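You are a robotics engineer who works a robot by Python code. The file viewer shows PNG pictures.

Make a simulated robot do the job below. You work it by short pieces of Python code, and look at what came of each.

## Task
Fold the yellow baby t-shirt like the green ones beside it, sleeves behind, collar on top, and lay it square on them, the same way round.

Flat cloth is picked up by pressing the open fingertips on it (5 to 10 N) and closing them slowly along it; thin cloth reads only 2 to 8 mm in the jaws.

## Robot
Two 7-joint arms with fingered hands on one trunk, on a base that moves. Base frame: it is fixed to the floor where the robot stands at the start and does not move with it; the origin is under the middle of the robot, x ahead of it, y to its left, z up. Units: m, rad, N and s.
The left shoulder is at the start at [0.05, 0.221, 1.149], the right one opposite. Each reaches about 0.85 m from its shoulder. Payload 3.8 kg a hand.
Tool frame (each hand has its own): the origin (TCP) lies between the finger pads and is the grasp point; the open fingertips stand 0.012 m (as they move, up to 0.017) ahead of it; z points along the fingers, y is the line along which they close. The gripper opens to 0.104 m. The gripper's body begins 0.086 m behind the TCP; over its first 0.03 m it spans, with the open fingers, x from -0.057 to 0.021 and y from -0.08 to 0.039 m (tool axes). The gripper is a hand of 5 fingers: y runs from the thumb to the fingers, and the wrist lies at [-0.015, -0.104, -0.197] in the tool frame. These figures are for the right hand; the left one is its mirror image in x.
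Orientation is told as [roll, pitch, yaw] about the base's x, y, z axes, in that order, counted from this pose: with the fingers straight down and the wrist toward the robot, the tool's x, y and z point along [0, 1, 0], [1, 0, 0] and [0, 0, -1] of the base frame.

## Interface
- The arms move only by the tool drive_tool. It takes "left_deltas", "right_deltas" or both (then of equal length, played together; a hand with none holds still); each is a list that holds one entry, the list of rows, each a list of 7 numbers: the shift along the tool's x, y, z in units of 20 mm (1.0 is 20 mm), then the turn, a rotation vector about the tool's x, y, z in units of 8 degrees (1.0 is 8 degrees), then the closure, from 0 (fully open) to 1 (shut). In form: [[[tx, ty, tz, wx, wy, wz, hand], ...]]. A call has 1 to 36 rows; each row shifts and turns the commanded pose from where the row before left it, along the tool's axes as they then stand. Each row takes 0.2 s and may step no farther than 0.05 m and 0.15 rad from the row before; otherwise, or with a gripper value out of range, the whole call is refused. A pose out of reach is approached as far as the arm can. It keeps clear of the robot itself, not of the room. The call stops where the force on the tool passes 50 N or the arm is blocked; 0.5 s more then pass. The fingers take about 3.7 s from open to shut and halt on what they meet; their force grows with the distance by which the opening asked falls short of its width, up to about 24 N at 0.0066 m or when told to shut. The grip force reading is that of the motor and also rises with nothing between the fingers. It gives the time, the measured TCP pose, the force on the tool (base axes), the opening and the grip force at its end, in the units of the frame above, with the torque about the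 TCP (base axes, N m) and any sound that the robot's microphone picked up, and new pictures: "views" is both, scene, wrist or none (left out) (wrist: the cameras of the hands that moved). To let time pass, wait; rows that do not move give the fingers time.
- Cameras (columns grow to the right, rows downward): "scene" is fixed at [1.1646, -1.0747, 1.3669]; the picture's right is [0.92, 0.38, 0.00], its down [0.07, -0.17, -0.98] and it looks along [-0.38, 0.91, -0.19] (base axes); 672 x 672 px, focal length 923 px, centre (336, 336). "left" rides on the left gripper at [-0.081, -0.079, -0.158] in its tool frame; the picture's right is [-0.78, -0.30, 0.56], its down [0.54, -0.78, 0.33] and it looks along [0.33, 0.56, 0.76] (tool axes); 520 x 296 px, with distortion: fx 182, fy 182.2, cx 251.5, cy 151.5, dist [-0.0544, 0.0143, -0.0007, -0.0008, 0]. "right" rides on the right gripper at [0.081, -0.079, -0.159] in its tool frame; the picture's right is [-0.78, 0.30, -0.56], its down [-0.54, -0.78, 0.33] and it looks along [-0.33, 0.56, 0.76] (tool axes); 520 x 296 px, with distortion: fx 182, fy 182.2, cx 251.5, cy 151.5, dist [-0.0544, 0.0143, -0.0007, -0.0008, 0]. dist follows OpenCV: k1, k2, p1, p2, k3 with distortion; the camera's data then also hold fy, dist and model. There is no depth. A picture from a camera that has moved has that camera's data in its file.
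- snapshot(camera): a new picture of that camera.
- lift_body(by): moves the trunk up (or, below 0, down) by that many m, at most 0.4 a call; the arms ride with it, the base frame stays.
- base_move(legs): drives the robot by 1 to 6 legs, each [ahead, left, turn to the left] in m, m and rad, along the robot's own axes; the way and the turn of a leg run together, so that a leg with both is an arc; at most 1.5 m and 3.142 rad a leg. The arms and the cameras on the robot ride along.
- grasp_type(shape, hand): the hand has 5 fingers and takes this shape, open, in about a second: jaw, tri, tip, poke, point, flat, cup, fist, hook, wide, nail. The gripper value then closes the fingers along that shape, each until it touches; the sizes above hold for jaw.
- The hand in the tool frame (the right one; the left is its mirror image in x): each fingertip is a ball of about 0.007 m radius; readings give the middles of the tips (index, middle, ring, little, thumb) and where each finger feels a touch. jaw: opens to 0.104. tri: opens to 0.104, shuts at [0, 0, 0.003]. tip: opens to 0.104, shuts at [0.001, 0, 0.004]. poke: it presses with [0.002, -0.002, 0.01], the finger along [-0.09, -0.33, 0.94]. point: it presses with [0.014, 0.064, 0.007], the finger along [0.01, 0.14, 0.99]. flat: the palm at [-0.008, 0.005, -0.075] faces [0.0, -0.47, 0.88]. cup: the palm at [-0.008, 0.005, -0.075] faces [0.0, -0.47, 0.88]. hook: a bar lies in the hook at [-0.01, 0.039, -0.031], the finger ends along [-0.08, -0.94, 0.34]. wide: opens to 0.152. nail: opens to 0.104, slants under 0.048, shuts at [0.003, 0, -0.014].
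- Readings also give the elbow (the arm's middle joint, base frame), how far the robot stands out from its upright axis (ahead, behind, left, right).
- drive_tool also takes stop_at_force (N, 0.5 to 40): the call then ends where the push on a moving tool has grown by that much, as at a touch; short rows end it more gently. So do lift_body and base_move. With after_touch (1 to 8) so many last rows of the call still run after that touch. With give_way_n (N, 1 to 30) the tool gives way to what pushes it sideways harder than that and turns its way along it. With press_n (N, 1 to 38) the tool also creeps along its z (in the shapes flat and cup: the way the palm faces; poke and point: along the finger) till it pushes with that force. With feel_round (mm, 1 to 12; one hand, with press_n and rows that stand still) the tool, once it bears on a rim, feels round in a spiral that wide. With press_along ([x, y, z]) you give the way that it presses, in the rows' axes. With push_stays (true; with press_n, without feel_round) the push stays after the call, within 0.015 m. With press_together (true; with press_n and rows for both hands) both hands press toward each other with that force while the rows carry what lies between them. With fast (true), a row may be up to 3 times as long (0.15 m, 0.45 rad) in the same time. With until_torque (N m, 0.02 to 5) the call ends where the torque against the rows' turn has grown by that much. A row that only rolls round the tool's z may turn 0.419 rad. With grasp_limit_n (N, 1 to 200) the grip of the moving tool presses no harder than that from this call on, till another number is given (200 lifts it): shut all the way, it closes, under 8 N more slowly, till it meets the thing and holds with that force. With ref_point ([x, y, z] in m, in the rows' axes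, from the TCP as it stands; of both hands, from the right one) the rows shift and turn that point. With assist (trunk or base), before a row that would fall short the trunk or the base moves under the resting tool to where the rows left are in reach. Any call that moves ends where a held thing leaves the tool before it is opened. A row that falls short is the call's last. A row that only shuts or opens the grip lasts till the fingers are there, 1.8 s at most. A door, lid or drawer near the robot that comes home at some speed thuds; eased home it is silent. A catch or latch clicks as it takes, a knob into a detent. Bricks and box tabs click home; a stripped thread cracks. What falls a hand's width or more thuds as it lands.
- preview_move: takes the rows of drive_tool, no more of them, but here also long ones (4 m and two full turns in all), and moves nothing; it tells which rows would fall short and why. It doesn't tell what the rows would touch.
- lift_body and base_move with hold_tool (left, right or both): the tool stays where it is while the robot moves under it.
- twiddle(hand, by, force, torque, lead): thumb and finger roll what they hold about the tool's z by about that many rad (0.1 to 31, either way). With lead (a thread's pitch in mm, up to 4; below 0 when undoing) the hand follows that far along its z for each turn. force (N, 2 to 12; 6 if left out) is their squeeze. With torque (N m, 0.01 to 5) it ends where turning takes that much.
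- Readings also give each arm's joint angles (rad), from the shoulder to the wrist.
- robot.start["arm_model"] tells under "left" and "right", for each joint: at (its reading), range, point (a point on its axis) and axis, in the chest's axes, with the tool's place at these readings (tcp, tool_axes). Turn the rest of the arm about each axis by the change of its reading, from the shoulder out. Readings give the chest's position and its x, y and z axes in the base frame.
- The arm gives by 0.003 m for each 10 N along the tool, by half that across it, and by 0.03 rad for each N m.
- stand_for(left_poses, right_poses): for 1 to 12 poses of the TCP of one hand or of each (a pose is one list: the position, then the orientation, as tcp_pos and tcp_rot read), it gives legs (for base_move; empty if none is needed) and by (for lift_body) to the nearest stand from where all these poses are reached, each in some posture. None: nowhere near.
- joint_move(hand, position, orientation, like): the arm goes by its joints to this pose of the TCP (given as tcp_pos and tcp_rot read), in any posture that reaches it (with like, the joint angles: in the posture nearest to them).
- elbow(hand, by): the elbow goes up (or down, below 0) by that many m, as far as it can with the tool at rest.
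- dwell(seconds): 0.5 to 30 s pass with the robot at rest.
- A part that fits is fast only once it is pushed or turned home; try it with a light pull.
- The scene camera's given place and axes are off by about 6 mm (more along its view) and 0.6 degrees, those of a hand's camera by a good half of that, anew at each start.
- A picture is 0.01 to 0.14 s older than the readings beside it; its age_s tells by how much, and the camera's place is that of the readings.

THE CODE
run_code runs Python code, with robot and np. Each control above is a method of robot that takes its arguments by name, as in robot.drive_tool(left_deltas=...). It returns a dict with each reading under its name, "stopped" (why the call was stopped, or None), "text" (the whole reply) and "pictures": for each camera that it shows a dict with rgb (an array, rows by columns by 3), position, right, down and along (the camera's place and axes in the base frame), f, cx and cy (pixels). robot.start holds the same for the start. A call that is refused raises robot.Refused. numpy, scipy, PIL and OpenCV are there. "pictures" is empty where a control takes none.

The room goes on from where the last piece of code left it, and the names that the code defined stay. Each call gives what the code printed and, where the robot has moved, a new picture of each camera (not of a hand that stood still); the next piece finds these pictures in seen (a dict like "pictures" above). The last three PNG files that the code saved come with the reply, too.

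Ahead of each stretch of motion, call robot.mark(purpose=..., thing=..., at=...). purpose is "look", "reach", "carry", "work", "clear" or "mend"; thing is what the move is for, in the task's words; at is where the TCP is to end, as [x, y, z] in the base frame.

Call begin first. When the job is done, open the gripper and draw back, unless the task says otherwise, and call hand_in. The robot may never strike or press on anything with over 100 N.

Request:
begin()

```text
The code runs in /workdir/runs/start0.
t: 0.0
left_tcp_pos: [0.3424, 0.5044, 1.1613]
left_tcp_rot: [0.0, 0.005, 0.009]
left_force: [0.0, 0.0, 0.0]
left_moment: [0.0, 0.0, 0.0]
left_opening: 0.1036
left_gripper_force: 0.0
left_shape: jaw
left_fingertips: [[-0.0054, 0.0583, 0.0029], [0.0114, 0.0595, 0.0043], [0.0275, 0.0596, -0.0001], [0.0428, 0.0565, -0.0189], [-0.0002, -0.0593, 0.0025]]
left_joint angles: [1.368, 2.047, -0.724, 1.899, 1.916, -1.375, 0.005]
left_elbow: [-0.053, 0.49, 1.2089]
right_tcp_pos: [0.4224, 0.0747, 1.1688]
right_tcp_rot: [-0.003, 0.009, -0.002]
right_force: [0.0, 0.0, 0.0]
right_moment: [0.0, 0.0, 0.0]
right_opening: 0.1036
right_gripper_force: 0.0
right_shape: jaw
right_fingertips: [[0.007, 0.0575, 0.0034], [-0.0105, 0.0591, 0.0034], [-0.0278, 0.0588, 0.0002], [-0.0429, 0.0575, -0.0178], [-0.0005, -0.0591, 0.0019]]
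right_joint angles: [2.236, 0.237, -1.421, 1.737, -1.658, 1.712, -1.658]
right_elbow: [0.2991, -0.2611, 1.299]
trunk travel left (down, up): [-0.227, 0.229]
robot x, y, heading: [-0.0004, -0.0023, 0.004]
stands out: [0.5, 0.32, 0.56, 0.32]
chest position: [0.0105, 0.0002, 1.1542]
chest axes: [[0.9903, 0.0, -0.1387], [0.0, 1.0, -0.0001], [0.1387, 0.0001, 0.9903]]
at 0 s; pictures: scene, right, left
```

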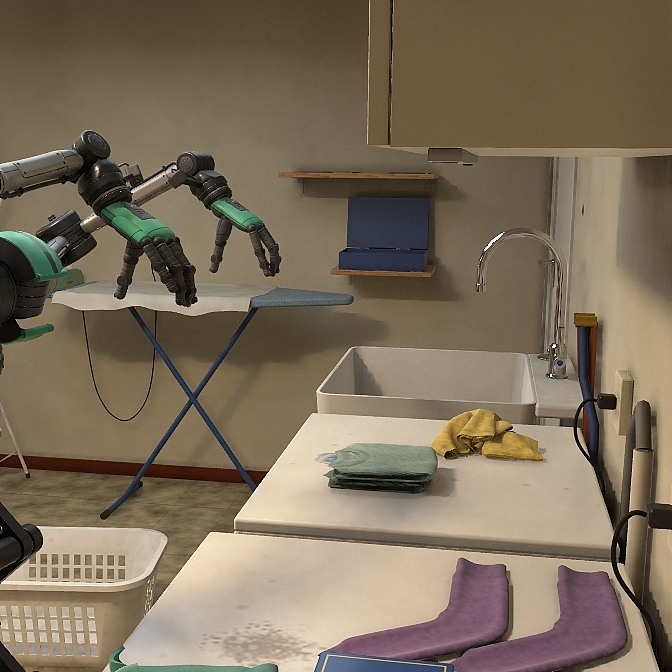

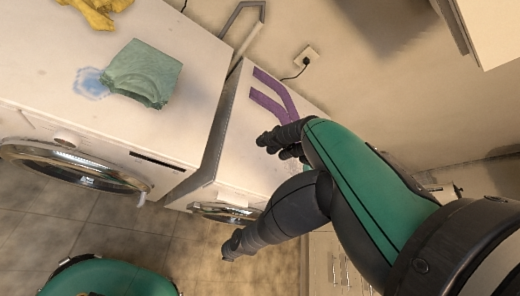

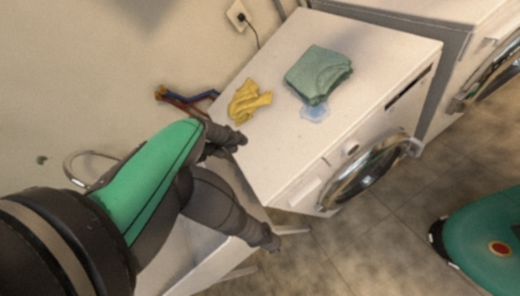

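```python
import cv2, json
from PIL import Image
print(robot.start.keys())
P=robot.start['pictures']
for k,v in P.items():
    print(k,{a:(b if a!='rgb' else b.shape) for a,b in v.items()})
print(robot.start['arm_model'])
def save(img,name,box=None,s=1):
    if box is not None:
        x0,y0,x1,y1=box
        img=img[y0:y1,x0:x1]
    if s!=1: img=cv2.resize(img,None,fx=s,fy=s,interpolation=cv2.INTER_CUBIC)
    Image.fromarray(img).save(name)
save(P['scene']['rgb'],'a.png',(300,380,570,520),4)
save(P['right']['rgb'],'b.png',(0,0,260,200),4)
save(P['left']['rgb'],'c.png',(190,0,450,220),4)
```

```text
dict_keys(['stopped', 'text', 't', 'left_tcp_pos', 'left_tcp_rot', 'left_force', 'left_moment', 'left_opening', 'left_gripper_force', 'left_shape', 'left_fingertips', 'left_joint angles', 'left_elbow', 'right_tcp_pos', 'right_tcp_rot', 'right_force', 'right_moment', 'right_opening', 'right_gripper_force', 'right_shape', 'right_fingertips', 'right_joint angles', 'right_elbow', 'trunk travel left (down, up)', 'robot x, y, heading', 'stands out', 'chest position', 'chest axes', 'pictures', 'arm_model'])
scene {'position': array([ 1.1646, -1.0747,  1.3669]), 'right': array([0.9241, 0.3822, 0.    ]), 'down': array([ 0.0722, -0.1746, -0.982 ]), 'along': array([-0.3753,  0.9074, -0.1889]), 'f': 923.2, 'cx': 336.0, 'cy': 336.0, 'age_s': 0.094, 'rgb': (672, 672, 3)}
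right {'position': array([0.346 , 0.1565, 1.3269]), 'right': array([ 0.2999, -0.7742,  0.5576]), 'down': array([-0.7798, -0.5356, -0.3242]), 'along': array([ 0.5496, -0.3375, -0.7642]), 'f': 182.0, 'cx': 251.5, 'cy': 151.5, 'fy': 182.2, 'dist': array([-0.0544,  0.0143, -0.0007, -0.0008,  0.    ]), 'model': 'radial', 'age_s': 0.103, 'rgb': (296, 520, 3)}
left {'position': array([0.2657, 0.4212, 1.3199]), 'right': array([-0.2921, -0.7784, -0.5557]), 'down': array([-0.7829,  0.5284, -0.3287]), 'along': array([ 0.5494,  0.3389, -0.7637]), 'f': 182.0, 'cx': 251.5, 'cy': 151.5, 'fy': 182.2, 'dist': array([-0.0544,  0.0143, -0.0007, -0.0008,  0.    ]), 'model': 'radial', 'age_s': 0.107, 'rgb': (296, 520, 3)}
{'left': {'at': [1.36869, 2.04762, -0.72518, 1.89874, 1.9162, -1.37602, 0.00506], 'range': [[-1.15192, 2.96706], [-0.40143, 2.56563], [-2.56563, 2.56563], [0.03491, 2.51327], [-2.86234, 2.86234], [-2.00713, 2.00713], [-3.00197, 3.00197]], 'point': [[0.0398, 0.1519, 0.0003], [0.0398, 0.2209, 0.0003], [0.0004, 0.2988, 0.0083], [-0.07, 0.4894, 0.0454], [0.0118, 0.5174, 0.1118], [0.1977, 0.5178, 0.2351], [0.2364, 0.5181, 0.196]], 'axis': [[0.0, -1.0, -0.0001], [0.2006, -0.0001, 0.9797], [0.4496, -0.8884, -0.0922], [0.5184, 0.3436, -0.7831], [-0.8335, -0.002, -0.5526], [0.0046, -1.0, -0.0034], [-0.7034, -0.0057, 0.7107]], 'slides': [False, False, False, False, False, False, False], 'tcp': [0.3277, 0.5039, 0.0536], 'tool_axes': [[-0.0082, 1.0, -0.0001], [0.9909, 0.0081, 0.1341], [0.1341, 0.001, -0.991]]}, 'right': {'at': [2.23646, 0.23719, -1.42122, 1.73643, -1.65806, 1.71287, -1.65789], 'range': [[-1.15192, 2.96706], [-0.40143, 2.56563], [-2.56563, 2.56563], [0.03491, 2.51327], [-2.86234, 2.86234], [-2.00713, 2.00713], [-3.00197, 3.00197]], 'point': [[0.0398, -0.1522, 0.0002], [0.0398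, -0.2213, 0.0002], [0.1067, -0.2419, 0.0528], [0.2657, -0.2615, 0.1833], [0.2846, -0.1601, 0.2187], [0.2764, 0.06, 0.254], [0.315, 0.0598, 0.2147]], 'axis': [[0.0, -1.0, -0.0001], [0.6177, 0.0001, -0.7864], [0.7644, -0.235, 0.6004], [-0.6384, -0.1449, 0.756], [-0.0365, 0.9867, 0.1583], [-0.7103, 0.0858, -0.6987], [0.7011, -0.0032, -0.7131]], 'slides': [False, False, False, False, False, False, False], 'tcp': [0.4058, 0.0742, 0.072], 'tool_axes': [[0.0014, 1.0, -0.0031], [0.9914, -0.001, 0.1308], [0.1307, -0.0032, -0.9914]]}}
at 0 s; pictures: a.png, b.png, c.png
```

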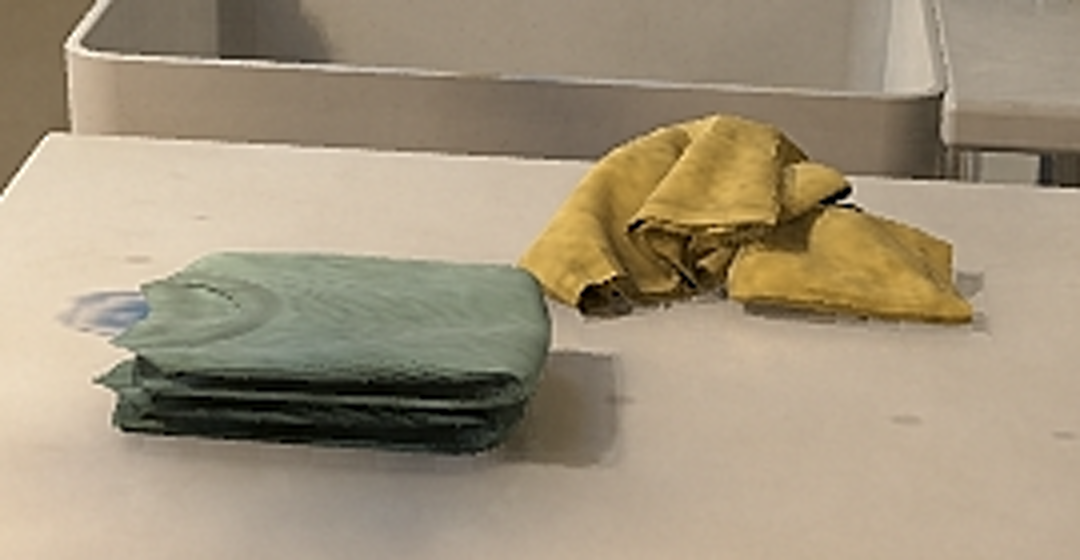

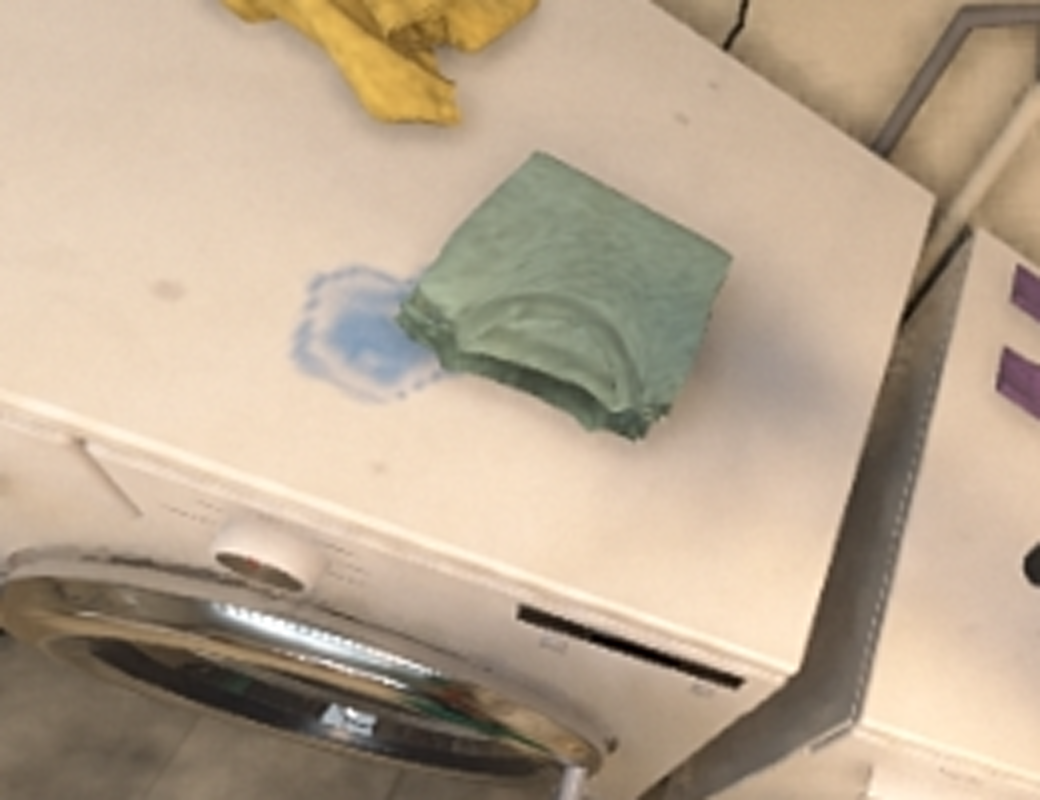

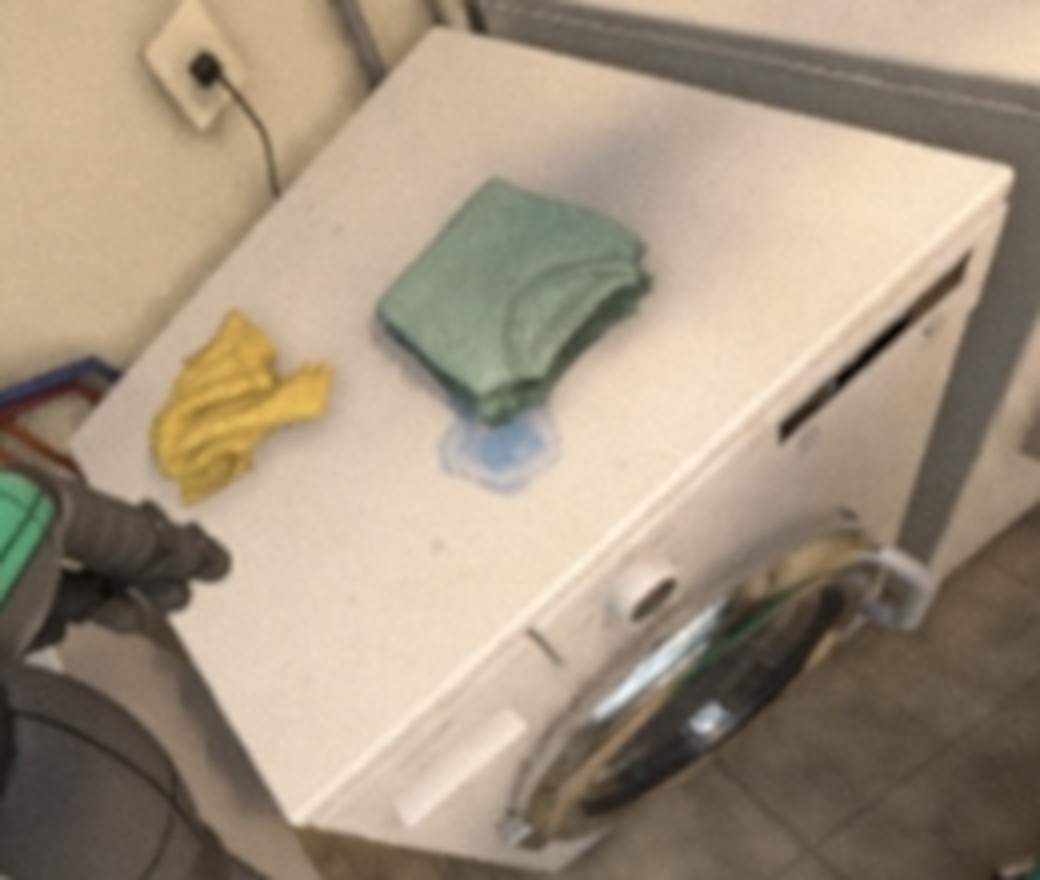

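```python
from scipy.spatial.transform import Rotation as Rot
def Kof(c): return np.array([[c['f'],0,c['cx']],[0,c.get('fy',c['f']),c['cy']],[0,0,1.]])
def Rof(c): 
    M=np.array([c['right'],c['down'],c['along']],float)
    U,S,V=np.linalg.svd(M); return U@V
def ray(c,uv):
    d=np.array(c.get('dist',np.zeros(5)),float)
    p=cv2.undistortPointsIter(np.array([[uv]],float),Kof(c),d,None,None,(3,100,1e-9))[0,0]
    v=Rof(c).T@np.array([p[0],p[1],1]); return np.array(c['position'],float),v/np.linalg.norm(v)
def proj(c,X):
    X=np.atleast_2d(np.array(X,float)); Y=(X-c['position'])@Rof(c).T
    x=Y[:,0]/Y[:,2];y=Y[:,1]/Y[:,2]
    k1,k2,p1,p2,k3=c.get('dist',np.zeros(5)); r2=x*x+y*y
    f=1+k1*r2+k2*r2**2+k3*r2**3
    xd=x*f+2*p1*x*y+p2*(r2+2*x*x); yd=y*f+p1*(r2+2*y*y)+2*p2*x*y
    out=np.stack([c['f']*xd+c['cx'],c.get('fy',c['f'])*yd+c['cy']],1)
    out[Y[:,2]<=0.01]=-1000
    return out
def onz(c,uv,z):
    o,v=ray(c,uv); return o+v*(z-o[2])/v[2]
def tri(*obs):
    A=np.zeros((3,3));b=np.zeros(3)
    rs=[ray(c,uv) for c,uv in obs]
    for o,v in rs:
        M=np.eye(3)-np.outer(v,v);A+=M;b+=M@o
    X=np.linalg.solve(A,b)
    return X.round(4),[round(float(np.linalg.norm(np.cross(X-o,v))),4) for o,v in rs]
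def top(c,z,xr=(0.35,1.1),yr=(-0.15,0.65),res=0.001,grid=True):
    # picture up = +x, picture left = +y
    xs=np.arange(xr[1],xr[0],-res); ys=np.arange(yr[1],yr[0],-res)
    X,Y=np.meshgrid(xs,ys,indexing='ij')
    uv=proj(c,np.stack([X.ravel(),Y.ravel(),np.full(X.size,z)],1)).astype(np.float32)
    im=cv2.remap(c['rgb'],uv[:,0].reshape(X.shape),uv[:,1].reshape(X.shape),cv2.INTER_CUBIC)
    im=np.ascontiguousarray(im)
    if grid:
        ov=im.copy()
        for x in np.arange(np.ceil(xr[0]/.05)*.05,xr[1],.05):
            r=int(round((xr[1]-x)/res)); cv2.line(ov,(0,r),(im.shape[1],r),(0,90,255),1); cv2.putText(im,'%.2f'%x,(2,r-2),0,.4,(255,0,0),1);cv2.putText(ov,'%.2f'%x,(2,r-2),0,.4,(255,0,0),1)
        for y in np.arange(np.ceil(yr[0]/.05)*.05,yr[1],.05):
            r=int(round((yr[1]-y)/res)); cv2.line(ov,(r,0),(r,im.shape[0]),(0,90,255),1); cv2.putText(im,'%.2f'%y,(r+2,12),0,.4,(255,0,0),1);cv2.putText(ov,'%.2f'%y,(r+2,12),0,.4,(255,0,0),1)
        im=cv2.addWeighted(im,.75,ov,.25,0)
    return im
S,R0,L0=P['scene'],P['right'],P['left']
print('front right',tri((S,(234.5,519)),(R0,(800/4,672/4)),(L0,(190+1012/4,172/4))))
print('back right',tri((S,(617,548)),(R0,(937/4,198/4)),(L0,(190+437/4,28/4))))
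print('front left',tri((S,(312,413)),(L0,(190+297/4,823/4))))
print('back left',tri((S,(578,427)),(L0,(190+68/4,442/4))))
print('stack back right',tri((S,(300+525/4,380+378/4)),(R0,(732/4,257/4)),(L0,(190+497/4,178/4))))
print('stack back left',tri((S,(300+525/4,380+268/4)),(R0,(540/4,152/4)),(L0,(190+378/4,305/4))))
```

```text
front right (array([0.5436, 0.0702, 0.8444]), [0.0146, 0.0027, 0.0121])
back right (array([1.0726, 0.191 , 0.8438]), [0.0119, 0.0058, 0.0098])
front left (array([0.4097, 0.6451, 0.8467]), [0.0118, 0.0118])
back left (array([0.9352, 0.7649, 0.8452]), [0.0096, 0.0096])
stack back right (array([0.7798, 0.2735, 0.8839]), [0.012, 0.0046, 0.0076])
stack back left (array([0.7428, 0.4012, 0.8883]), [0.0139, 0.006, 0.0089])
at 0 s; pictures: none, as the robot has not moved
```

```python
kw=dict(xr=(0.35,1.15),yr=(0.0,0.85))
save(top(S,0.85,**kw),'a.png');save(top(R0,0.85,**kw),'b.png');save(top(L0,0.85,**kw),'c.png')
print(robot.start['text'])
```

```text
t: 0.0
left_tcp_pos: [0.3424, 0.5044, 1.1613]
left_tcp_rot: [0.0, 0.005, 0.009]
left_force: [0.0, 0.0, 0.0]
left_moment: [0.0, 0.0, 0.0]
left_opening: 0.1036
left_gripper_force: 0.0
left_shape: jaw
left_fingertips: [[-0.0054, 0.0583, 0.0029], [0.0114, 0.0595, 0.0043], [0.0275, 0.0596, -0.0001], [0.0428, 0.0565, -0.0189], [-0.0002, -0.0593, 0.0025]]
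left_joint angles: [1.368, 2.047, -0.724, 1.899, 1.916, -1.375, 0.005]
left_elbow: [-0.053, 0.49, 1.2089]
right_tcp_pos: [0.4224, 0.0747, 1.1688]
right_tcp_rot: [-0.003, 0.009, -0.002]
right_force: [0.0, 0.0, 0.0]
right_moment: [0.0, 0.0, 0.0]
right_opening: 0.1036
right_gripper_force: 0.0
right_shape: jaw
right_fingertips: [[0.007, 0.0575, 0.0034], [-0.0105, 0.0591, 0.0034], [-0.0278, 0.0588, 0.0002], [-0.0429, 0.0575, -0.0178], [-0.0005, -0.0591, 0.0019]]
right_joint angles: [2.236, 0.237, -1.421, 1.737, -1.658, 1.712, -1.658]
right_elbow: [0.2991, -0.2611, 1.299]
trunk travel left (down, up): [-0.227, 0.229]
robot x, y, heading: [-0.0004, -0.0023, 0.004]
stands out: [0.5, 0.32, 0.56, 0.32]
chest position: [0.0105, 0.0002, 1.1542]
chest axes: [[0.9903, 0.0, -0.1387], [0.0, 1.0, -0.0001], [0.1387, 0.0001, 0.9903]]
at 0 s; pictures: a.png, b.png, c.png
```

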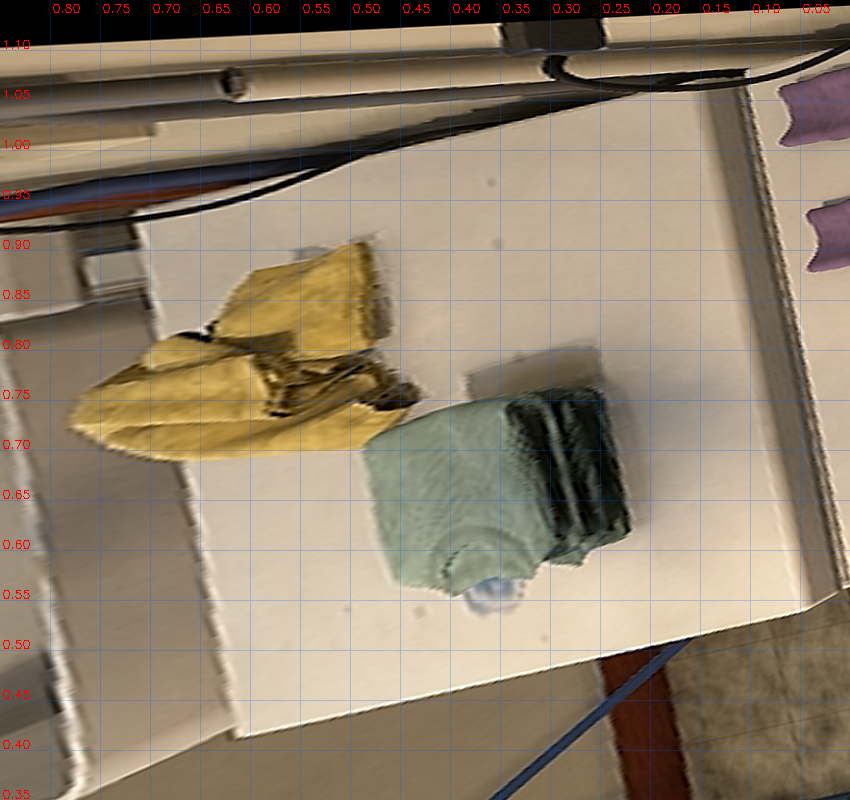

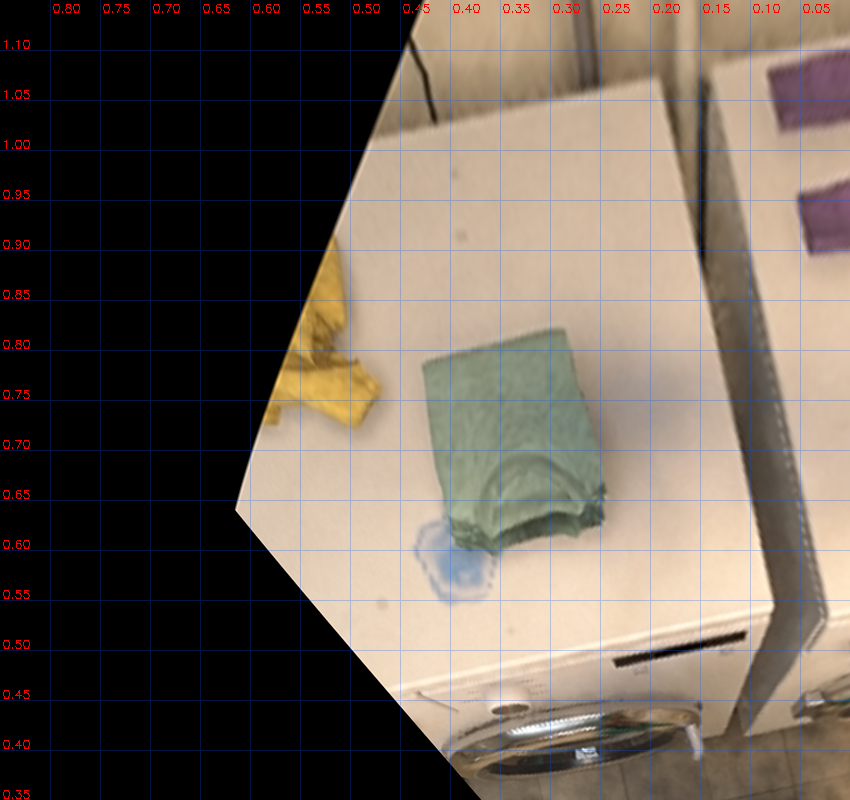

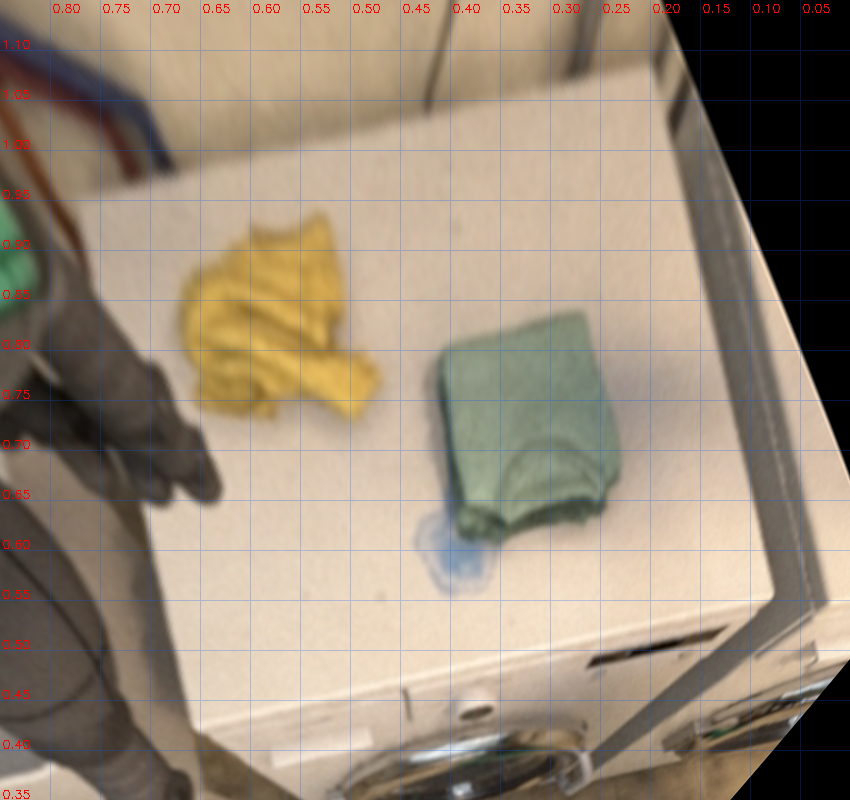

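```python
save(R0['rgb'],'a.png',None,2.5);save(L0['rgb'],'b.png',None,2.5)
O=np.array([0.548,0.078]);TH=0.226
eu=np.array([np.cos(TH),np.sin(TH),0]);ev=np.array([-np.sin(TH),np.cos(TH),0]);ez=np.array([0,0,1.])
def W(u,v,z): return np.array([O[0],O[1],0])+u*eu+v*ev+z*ez
def toW(X):
    d=np.array(X,float)-np.array([O[0],O[1],0]); return np.stack([d@eu,d@ev,d@ez],-1)
for z in (0.1,0.2,0.3):
    print(z,[onz(R0,p,z).round(3) for p in [(110,259),(70,257),(170,280)]],[onz(L0,p,z).round(3) for p in [(430,232),(470,205),(455,265)]])
for p in [(485,70),(450,0),(520,57)]:
    o,v=ray(R0,p); o=toW(o); v=np.array([v@eu,v@ev,v[2]]); print(p,[(o+v*(uu-o[0])/v[0]).round(3) for uu in (0.25,0.6)])
print('tap',toW(tri((S,(480,288)),(L0,(78,184)))[0]))
for k,(c,p) in {'FR':(R0,(200,168)),'BR':(R0,(234.2,49.5)),'FRl':(L0,(443,43)),'BRl':(L0,(299.2,7)),'FL':(L0,(264.2,205.7)),'BL':(L0,(207,110.5))}.items(): print(k,toW(onz(c,p,0.85)).round(3))
print(tri((R0,(200,168)),(L0,(443,43))),tri((R0,(234.2,49.5)),(L0,(299.2,7))))
```

```text
0.1 [array([0.196, 0.121, 0.1  ]), array([0.156, 0.273, 0.1  ]), array([ 0.192, -0.205,  0.1  ])] [array([0.171, 0.242, 0.1  ]), array([0.215, 0.045, 0.1  ]), array([0.032, 0.247, 0.1  ])]
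0.2 [array([0.208, 0.124, 0.2  ]), array([0.171, 0.263, 0.2  ]), array([ 0.204, -0.175,  0.2  ])] [array([0.178, 0.257, 0.2  ]), array([0.219, 0.076, 0.2  ]), array([0.052, 0.261, 0.2  ])]
0.3 [array([0.22 , 0.127, 0.3  ]), array([0.187, 0.254, 0.3  ]), array([ 0.217, -0.146,  0.3  ])] [array([0.186, 0.272, 0.3  ]), array([0.223, 0.106, 0.3  ]), array([0.071, 0.276, 0.3  ])]
(485, 70) [array([ 0.25 , -0.46 ,  1.387]), array([ 0.6  , -0.934,  1.436])]
(450, 0) [array([ 0.25 , -0.222,  1.378]), array([ 0.6  , -0.502,  1.419])]
(520, 57) [array([ 0.25 , -0.467,  1.432]), array([ 0.6  , -0.946,  1.517])]
tap [0.32726069 0.96634063 1.1138    ]
FR [-0.006 -0.004  0.85 ]
BR [ 0.535 -0.01   0.85 ]
FRl [ 0.004 -0.     0.85 ]
BRl [0.54 0.   0.85]
FL [0.003 0.588 0.85 ]
BL [0.541 0.586 0.85 ]
(array([0.5507, 0.0733, 0.8434]), [0.0048, 0.0048]) (array([1.1075, 0.1896, 0.8287]), [0.002, 0.002])
at 0 s; pictures: a.png, b.png
```

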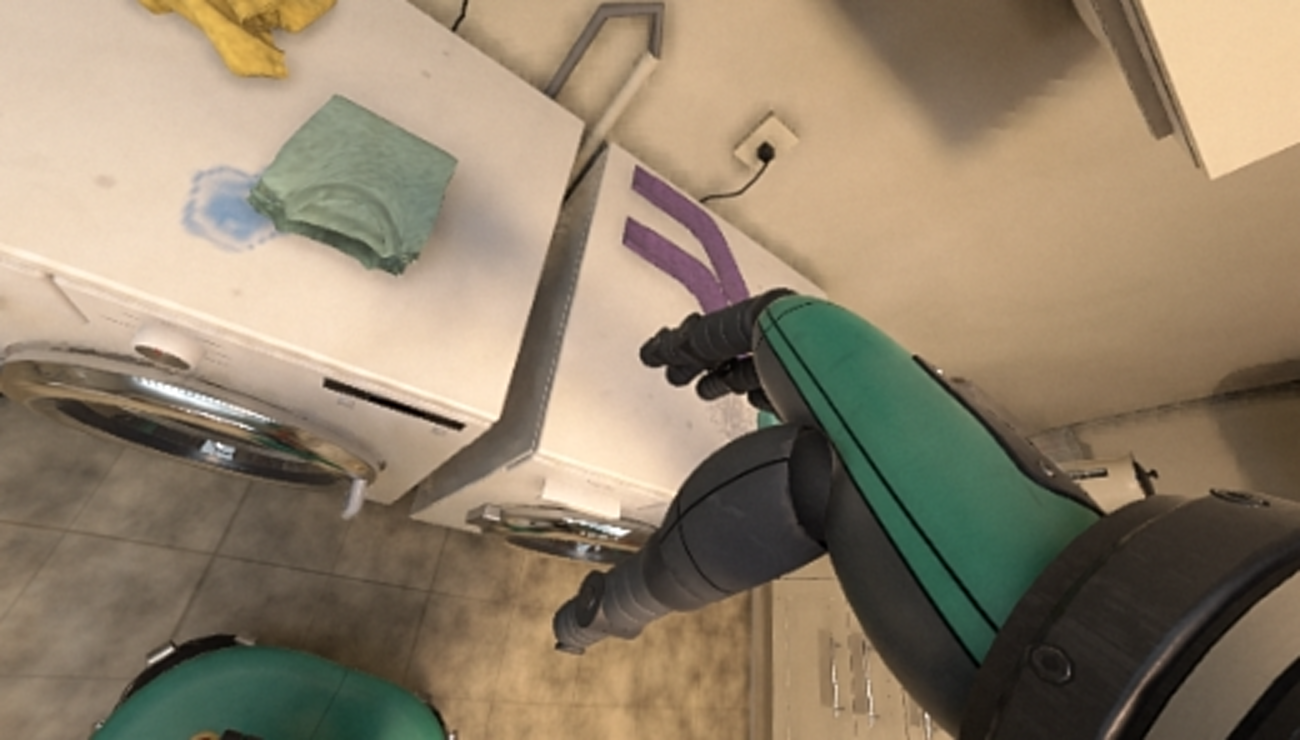

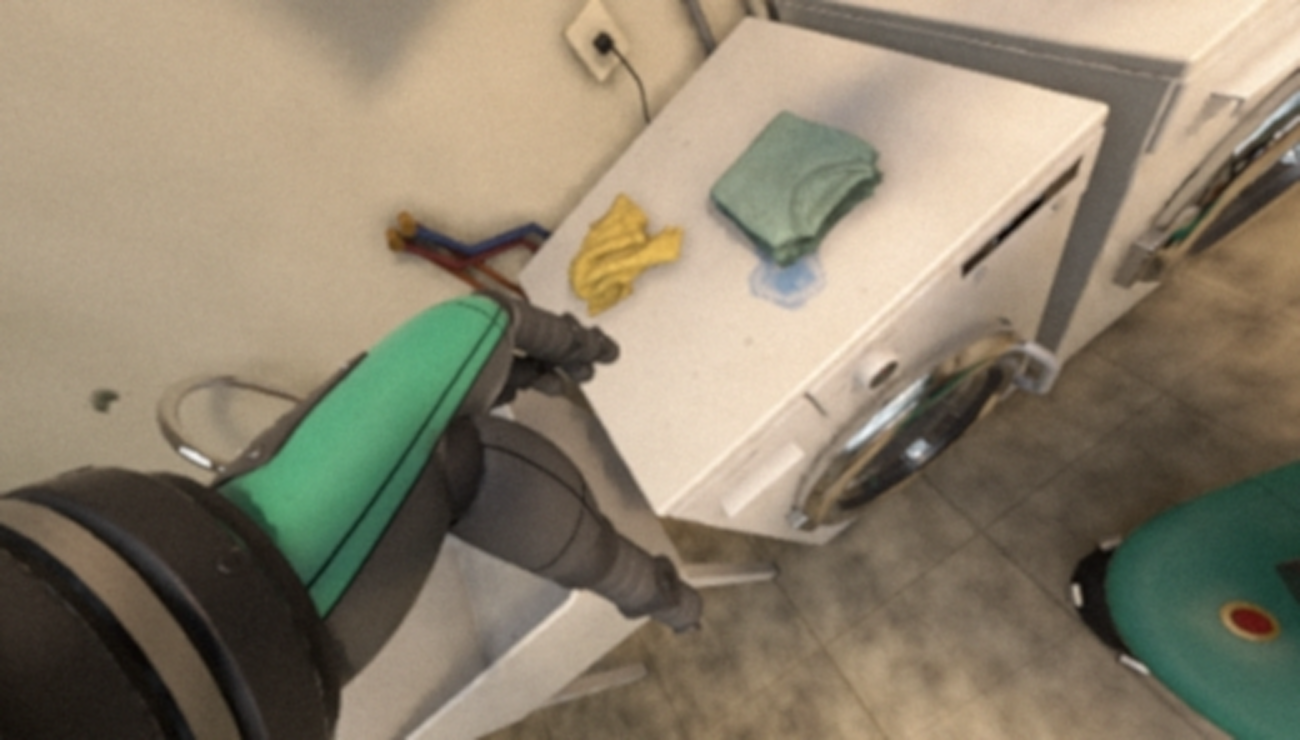

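```python
kw=dict(xr=(-0.6,0.8),yr=(-0.3,1.4),res=0.002)
save(top(L0,0.3,**kw),'a.png');save(top(S,0.3,**kw),'b.png')
save(S['rgb'],'c.png',(0,440,240,672),4)
for z in (0.25,0.3,0.35,0.4,0.45):
    print(z,[toW(onz(S,p,z)).round(3) for p in [(140,586),(166,535),(5,590),(40,527)]])
print([toW(onz(S,p,0)).round(3) for p in [(130,671),(5,671)]])
```

```text
0.25 [array([-0.55 ,  0.906,  0.25 ]), array([-0.598,  1.242,  0.25 ]), array([-0.892,  0.826,  0.25 ]), array([-1.002,  1.236,  0.25 ])]
0.3 [array([-0.51 ,  0.809,  0.3  ]), array([-0.556,  1.13 ,  0.3  ]), array([-0.837,  0.732,  0.3  ]), array([-0.942,  1.125,  0.3  ])]
0.35 [array([-0.47 ,  0.712,  0.35 ]), array([-0.514,  1.018,  0.35 ]), array([-0.781,  0.639,  0.35 ]), array([-0.882,  1.013,  0.35 ])]
0.4 [array([-0.43 ,  0.615,  0.4  ]), array([-0.472,  0.906,  0.4  ]), array([-0.726,  0.545,  0.4  ]), array([-0.822,  0.901,  0.4  ])]
0.45 [array([-0.39 ,  0.518,  0.45 ]), array([-0.429,  0.793,  0.45 ]), array([-0.671,  0.452,  0.45 ]), array([-0.762,  0.789,  0.45 ])]
[array([-0.588,  0.904,  0.   ]), array([-0.923,  0.848,  0.   ])]
at 0 s; pictures: a.png, b.png, c.png
```

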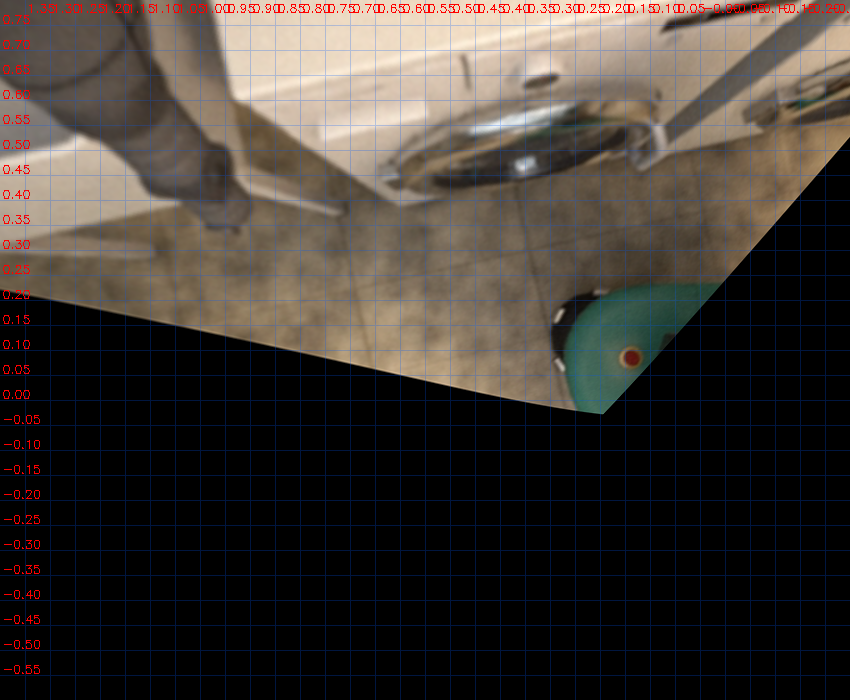

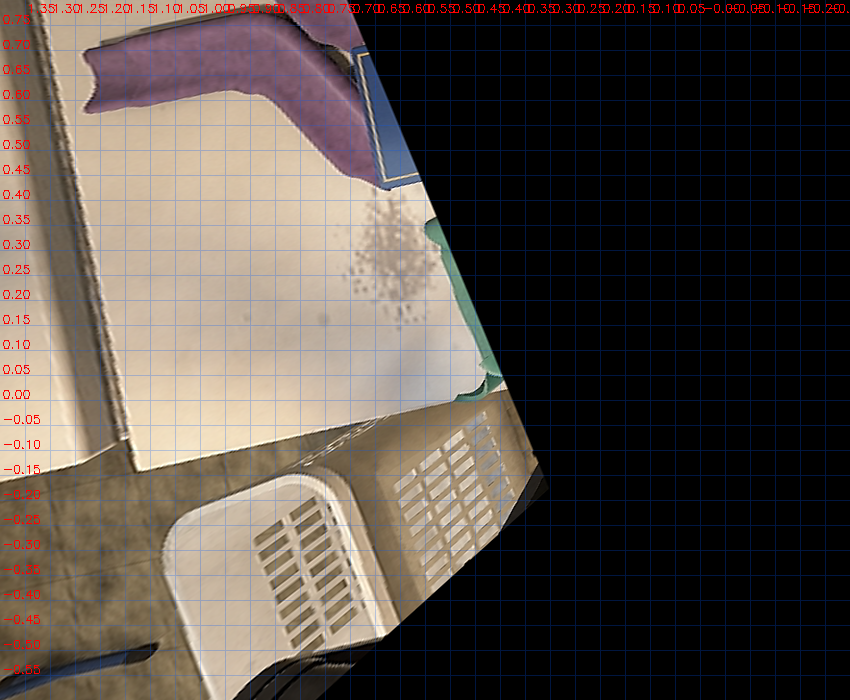

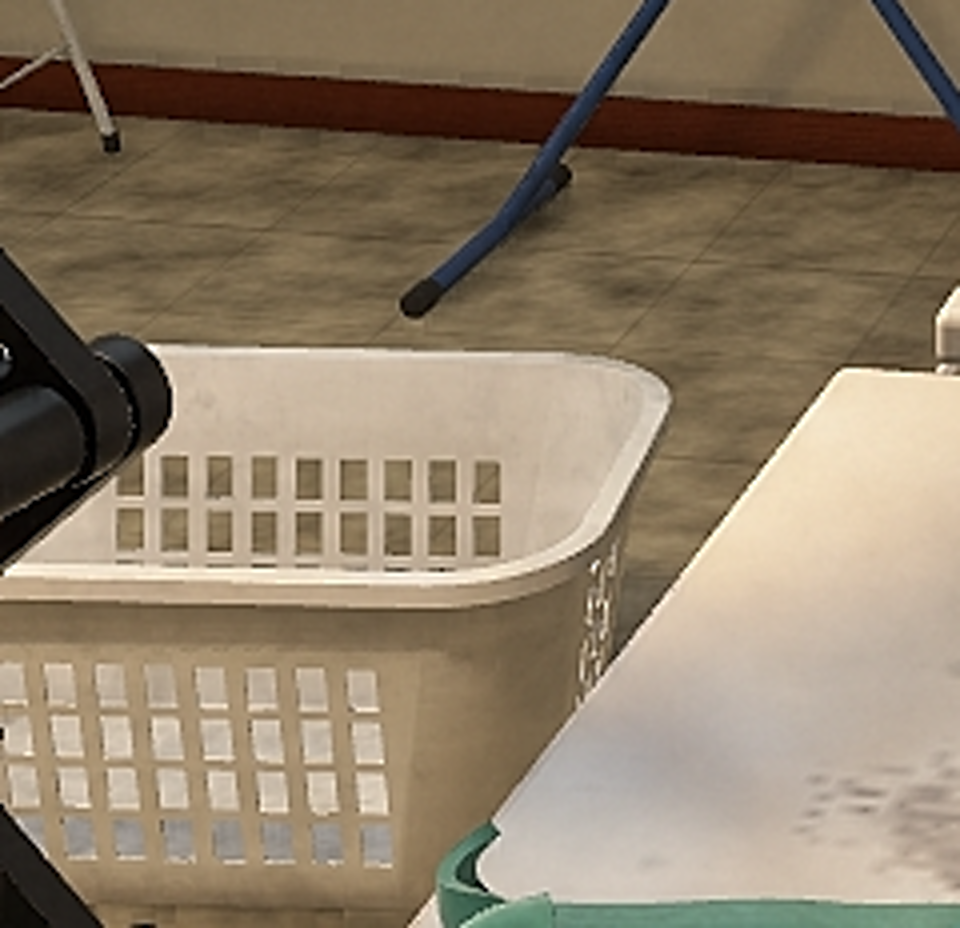

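```python
RB=np.array([[0,1,0],[1,0,0],[0,0,-1.]]).T
def rpy2R(r): return Rot.from_euler('xyz',r).as_matrix()@RB
def R2rpy(R): return Rot.from_matrix(R@RB.T).as_euler('xyz')
st=dict(robot.start)
def upd(r):
    global st
    for k,v in r.items():
        if k not in('pictures',): st[k]=v
    return r
def pose(h): return np.array(st[h+'_tcp_pos'],float),rpy2R(st[h+'_tcp_rot'])
def show(r=None):
    r=r or st
    print('t',r['t'],'stopped',r.get('stopped'))
    for h in('left','right'):
        if h+'_tcp_pos' in r:
            e=np.degrees(r[h+'_tcp_rot']); 
            Rw=Rot.from_euler('z',-TH).as_matrix()@rpy2R(r[h+'_tcp_rot'])
            print(h,'W',toW(r[h+'_tcp_pos']).round(4),'rpyW',np.degrees(R2rpy(Rw)).round(1),'F',r[h+'_force'],'open',r[h+'_opening'],'gf',r[h+'_gripper_force'],'q',r[h+'_joint angles'],'elb',toW(r[h+'_elbow']).round(2))
tgt=W(-0.35,0.37,0)[:2]; x,y,hd=st['robot x, y, heading']
d=Rot.from_euler('z',-hd).as_matrix()[:2,:2]@(tgt-np.array([x,y])); th=TH-hd
V=np.array([[np.sin(th),-(1-np.cos(th))],[1-np.cos(th),np.sin(th)]])/th
al=np.linalg.solve(V,d);print(tgt,al,th)
robot.mark(purpose='reach',thing='yellow baby t-shirt',at=W(0.07,0.45,1.17).tolist())
r=upd(robot.base_move(legs=[[float(al[0]),float(al[1]),float(th)]]))
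print(r['text']);show()
```

```text
[0.12399033 0.36016272] [0.16549975 0.34650631] 0.222
t: 2.5
left_tcp_pos: [0.3432, 0.9231, 1.1632]
left_tcp_rot: [0.004, 0.004, 0.236]
left_force: [0.2, -0.6, 0.0]
left_moment: [0.07, 0.03, 0.02]
left_opening: 0.1036
left_gripper_force: 0.1
left_shape: jaw
left_fingertips: [[-0.0054, 0.0583, 0.0029], [0.0114, 0.0595, 0.0043], [0.0275, 0.0596, -0.0001], [0.0428, 0.0565, -0.0189], [-0.0002, -0.0593, 0.0025]]
left_joint angles: [1.368, 2.047, -0.724, 1.899, 1.916, -1.377, 0.005]
left_elbow: [-0.0379, 0.8221, 1.2091]
right_tcp_pos: [0.5187, 0.5234, 1.1693]
right_tcp_rot: [-0.002, 0.007, 0.227]
right_force: [0.3, -0.2, 0.4]
right_moment: [0.0, 0.05, 0.01]
right_opening: 0.1036
right_gripper_force: 0.1
right_shape: jaw
right_fingertips: [[0.007, 0.0575, 0.0034], [-0.0105, 0.0591, 0.0034], [-0.0278, 0.0588, 0.0002], [-0.0429, 0.0575, -0.0178], [-0.0005, -0.0591, 0.0019]]
right_joint angles: [2.236, 0.237, -1.422, 1.737, -1.658, 1.712, -1.658]
right_elbow: [0.4751, 0.1711, 1.299]
trunk travel left (down, up): [-0.227, 0.229]
robot x, y, heading: [0.1246, 0.3568, 0.231]
stands out: [0.5, 0.36, 0.56, 0.35]
chest position: [0.1338, 0.3574, 1.1545]
chest axes: [[0.9646, 0.2248, -0.1379], [-0.2267, 0.974, 0.0021], [0.1347, 0.0293, 0.9904]]
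t 2.5 stopped None
left W [-0.0102  0.8695  1.1632] rpyW [0.2 0.2 0.6] F [0.2, -0.6, 0.0] open 0.1036 gf 0.1 q [1.368, 2.047, -0.724, 1.899, 1.916, -1.377, 0.005] elb [-0.4   0.86  1.21]
right W [0.0713 0.4406 1.1693] rpyW [-0.1  0.4  0.1] F [0.3, -0.2, 0.4] open 0.1036 gf 0.1 q [2.236, 0.237, -1.422, 1.737, -1.658, 1.712, -1.658] elb [-0.05  0.11  1.3 ]
at 3 s; pictures: scene, right, left
```

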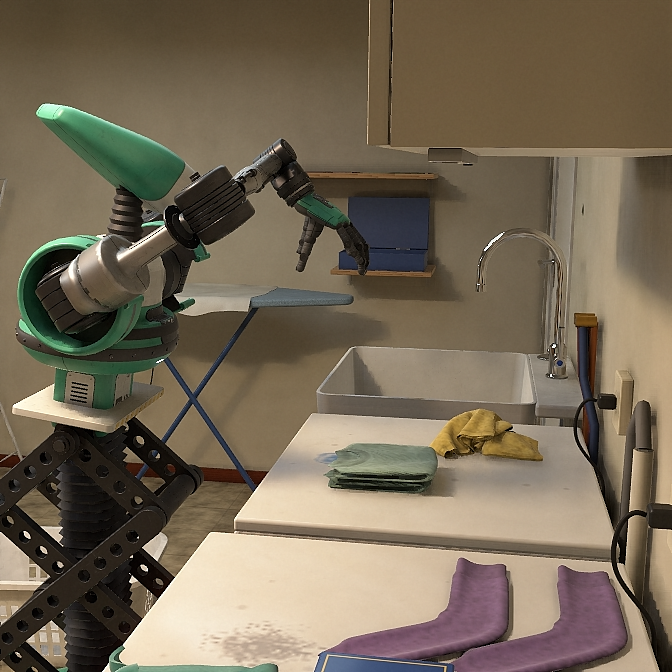

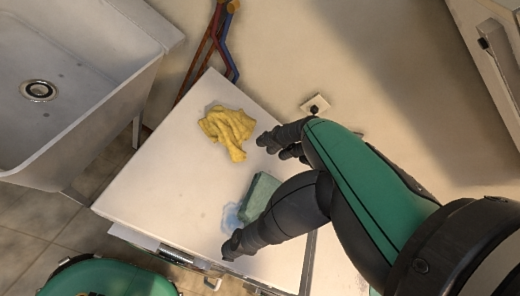

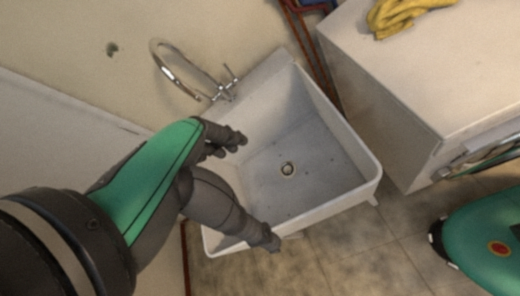

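```python
def topW(c,z,ur=(-0.05,0.6),vr=(-0.02,0.65),res=0.0008,grid=True,step=0.05):
    us=np.arange(ur[1],ur[0],-res); vs=np.arange(vr[1],vr[0],-res)
    U,Vv=np.meshgrid(us,vs,indexing='ij')
    X=np.array([O[0],O[1],z])+U.reshape(-1,1)*eu+Vv.reshape(-1,1)*ev
    uv=proj(c,X).astype(np.float32)
    im=np.ascontiguousarray(cv2.remap(c['rgb'],uv[:,0].reshape(U.shape),uv[:,1].reshape(U.shape),cv2.INTER_CUBIC))
    if grid:
        ov=im.copy()
        for x in np.arange(np.ceil(ur[0]/step)*step,ur[1],step):
            r=int(round((ur[1]-x)/res)); cv2.line(ov,(0,r),(im.shape[1],r),(0,90,255),1)
            for i in(im,ov): cv2.putText(i,'%.2f'%x,(2,r-2),0,.45,(255,0,0),1)
        for y in np.arange(np.ceil(vr[0]/step)*step,vr[1],step):
            r=int(round((vr[1]-y)/res)); cv2.line(ov,(r,0),(r,im.shape[0]),(0,90,255),1)
            for i in(im,ov): cv2.putText(i,'%.2f'%y,(r+2,12),0,.45,(255,0,0),1)
        im=cv2.addWeighted(im,.8,ov,.2,0)
    return im
R1,L1,S1=seen['right'],seen['left'],seen['scene']
def avg(cam,n=6):
    ps=[robot.snapshot(camera=cam)['pictures'][cam] for i in range(n)]
    c=dict(ps[-1]); c['rgb']=np.mean([p['rgb'].astype(float) for p in ps],0).round().astype(np.uint8); return c
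S1=avg('scene');R1=avg('right')
save(S1['rgb'],'a.png',(420,395,555,475),8)
save(R1['rgb'],'b.png',(185,90,275,175),11)
save(topW(R1,0.86),'c.png')
```

```text
at 3 s; pictures: a.png, b.png, c.png
```

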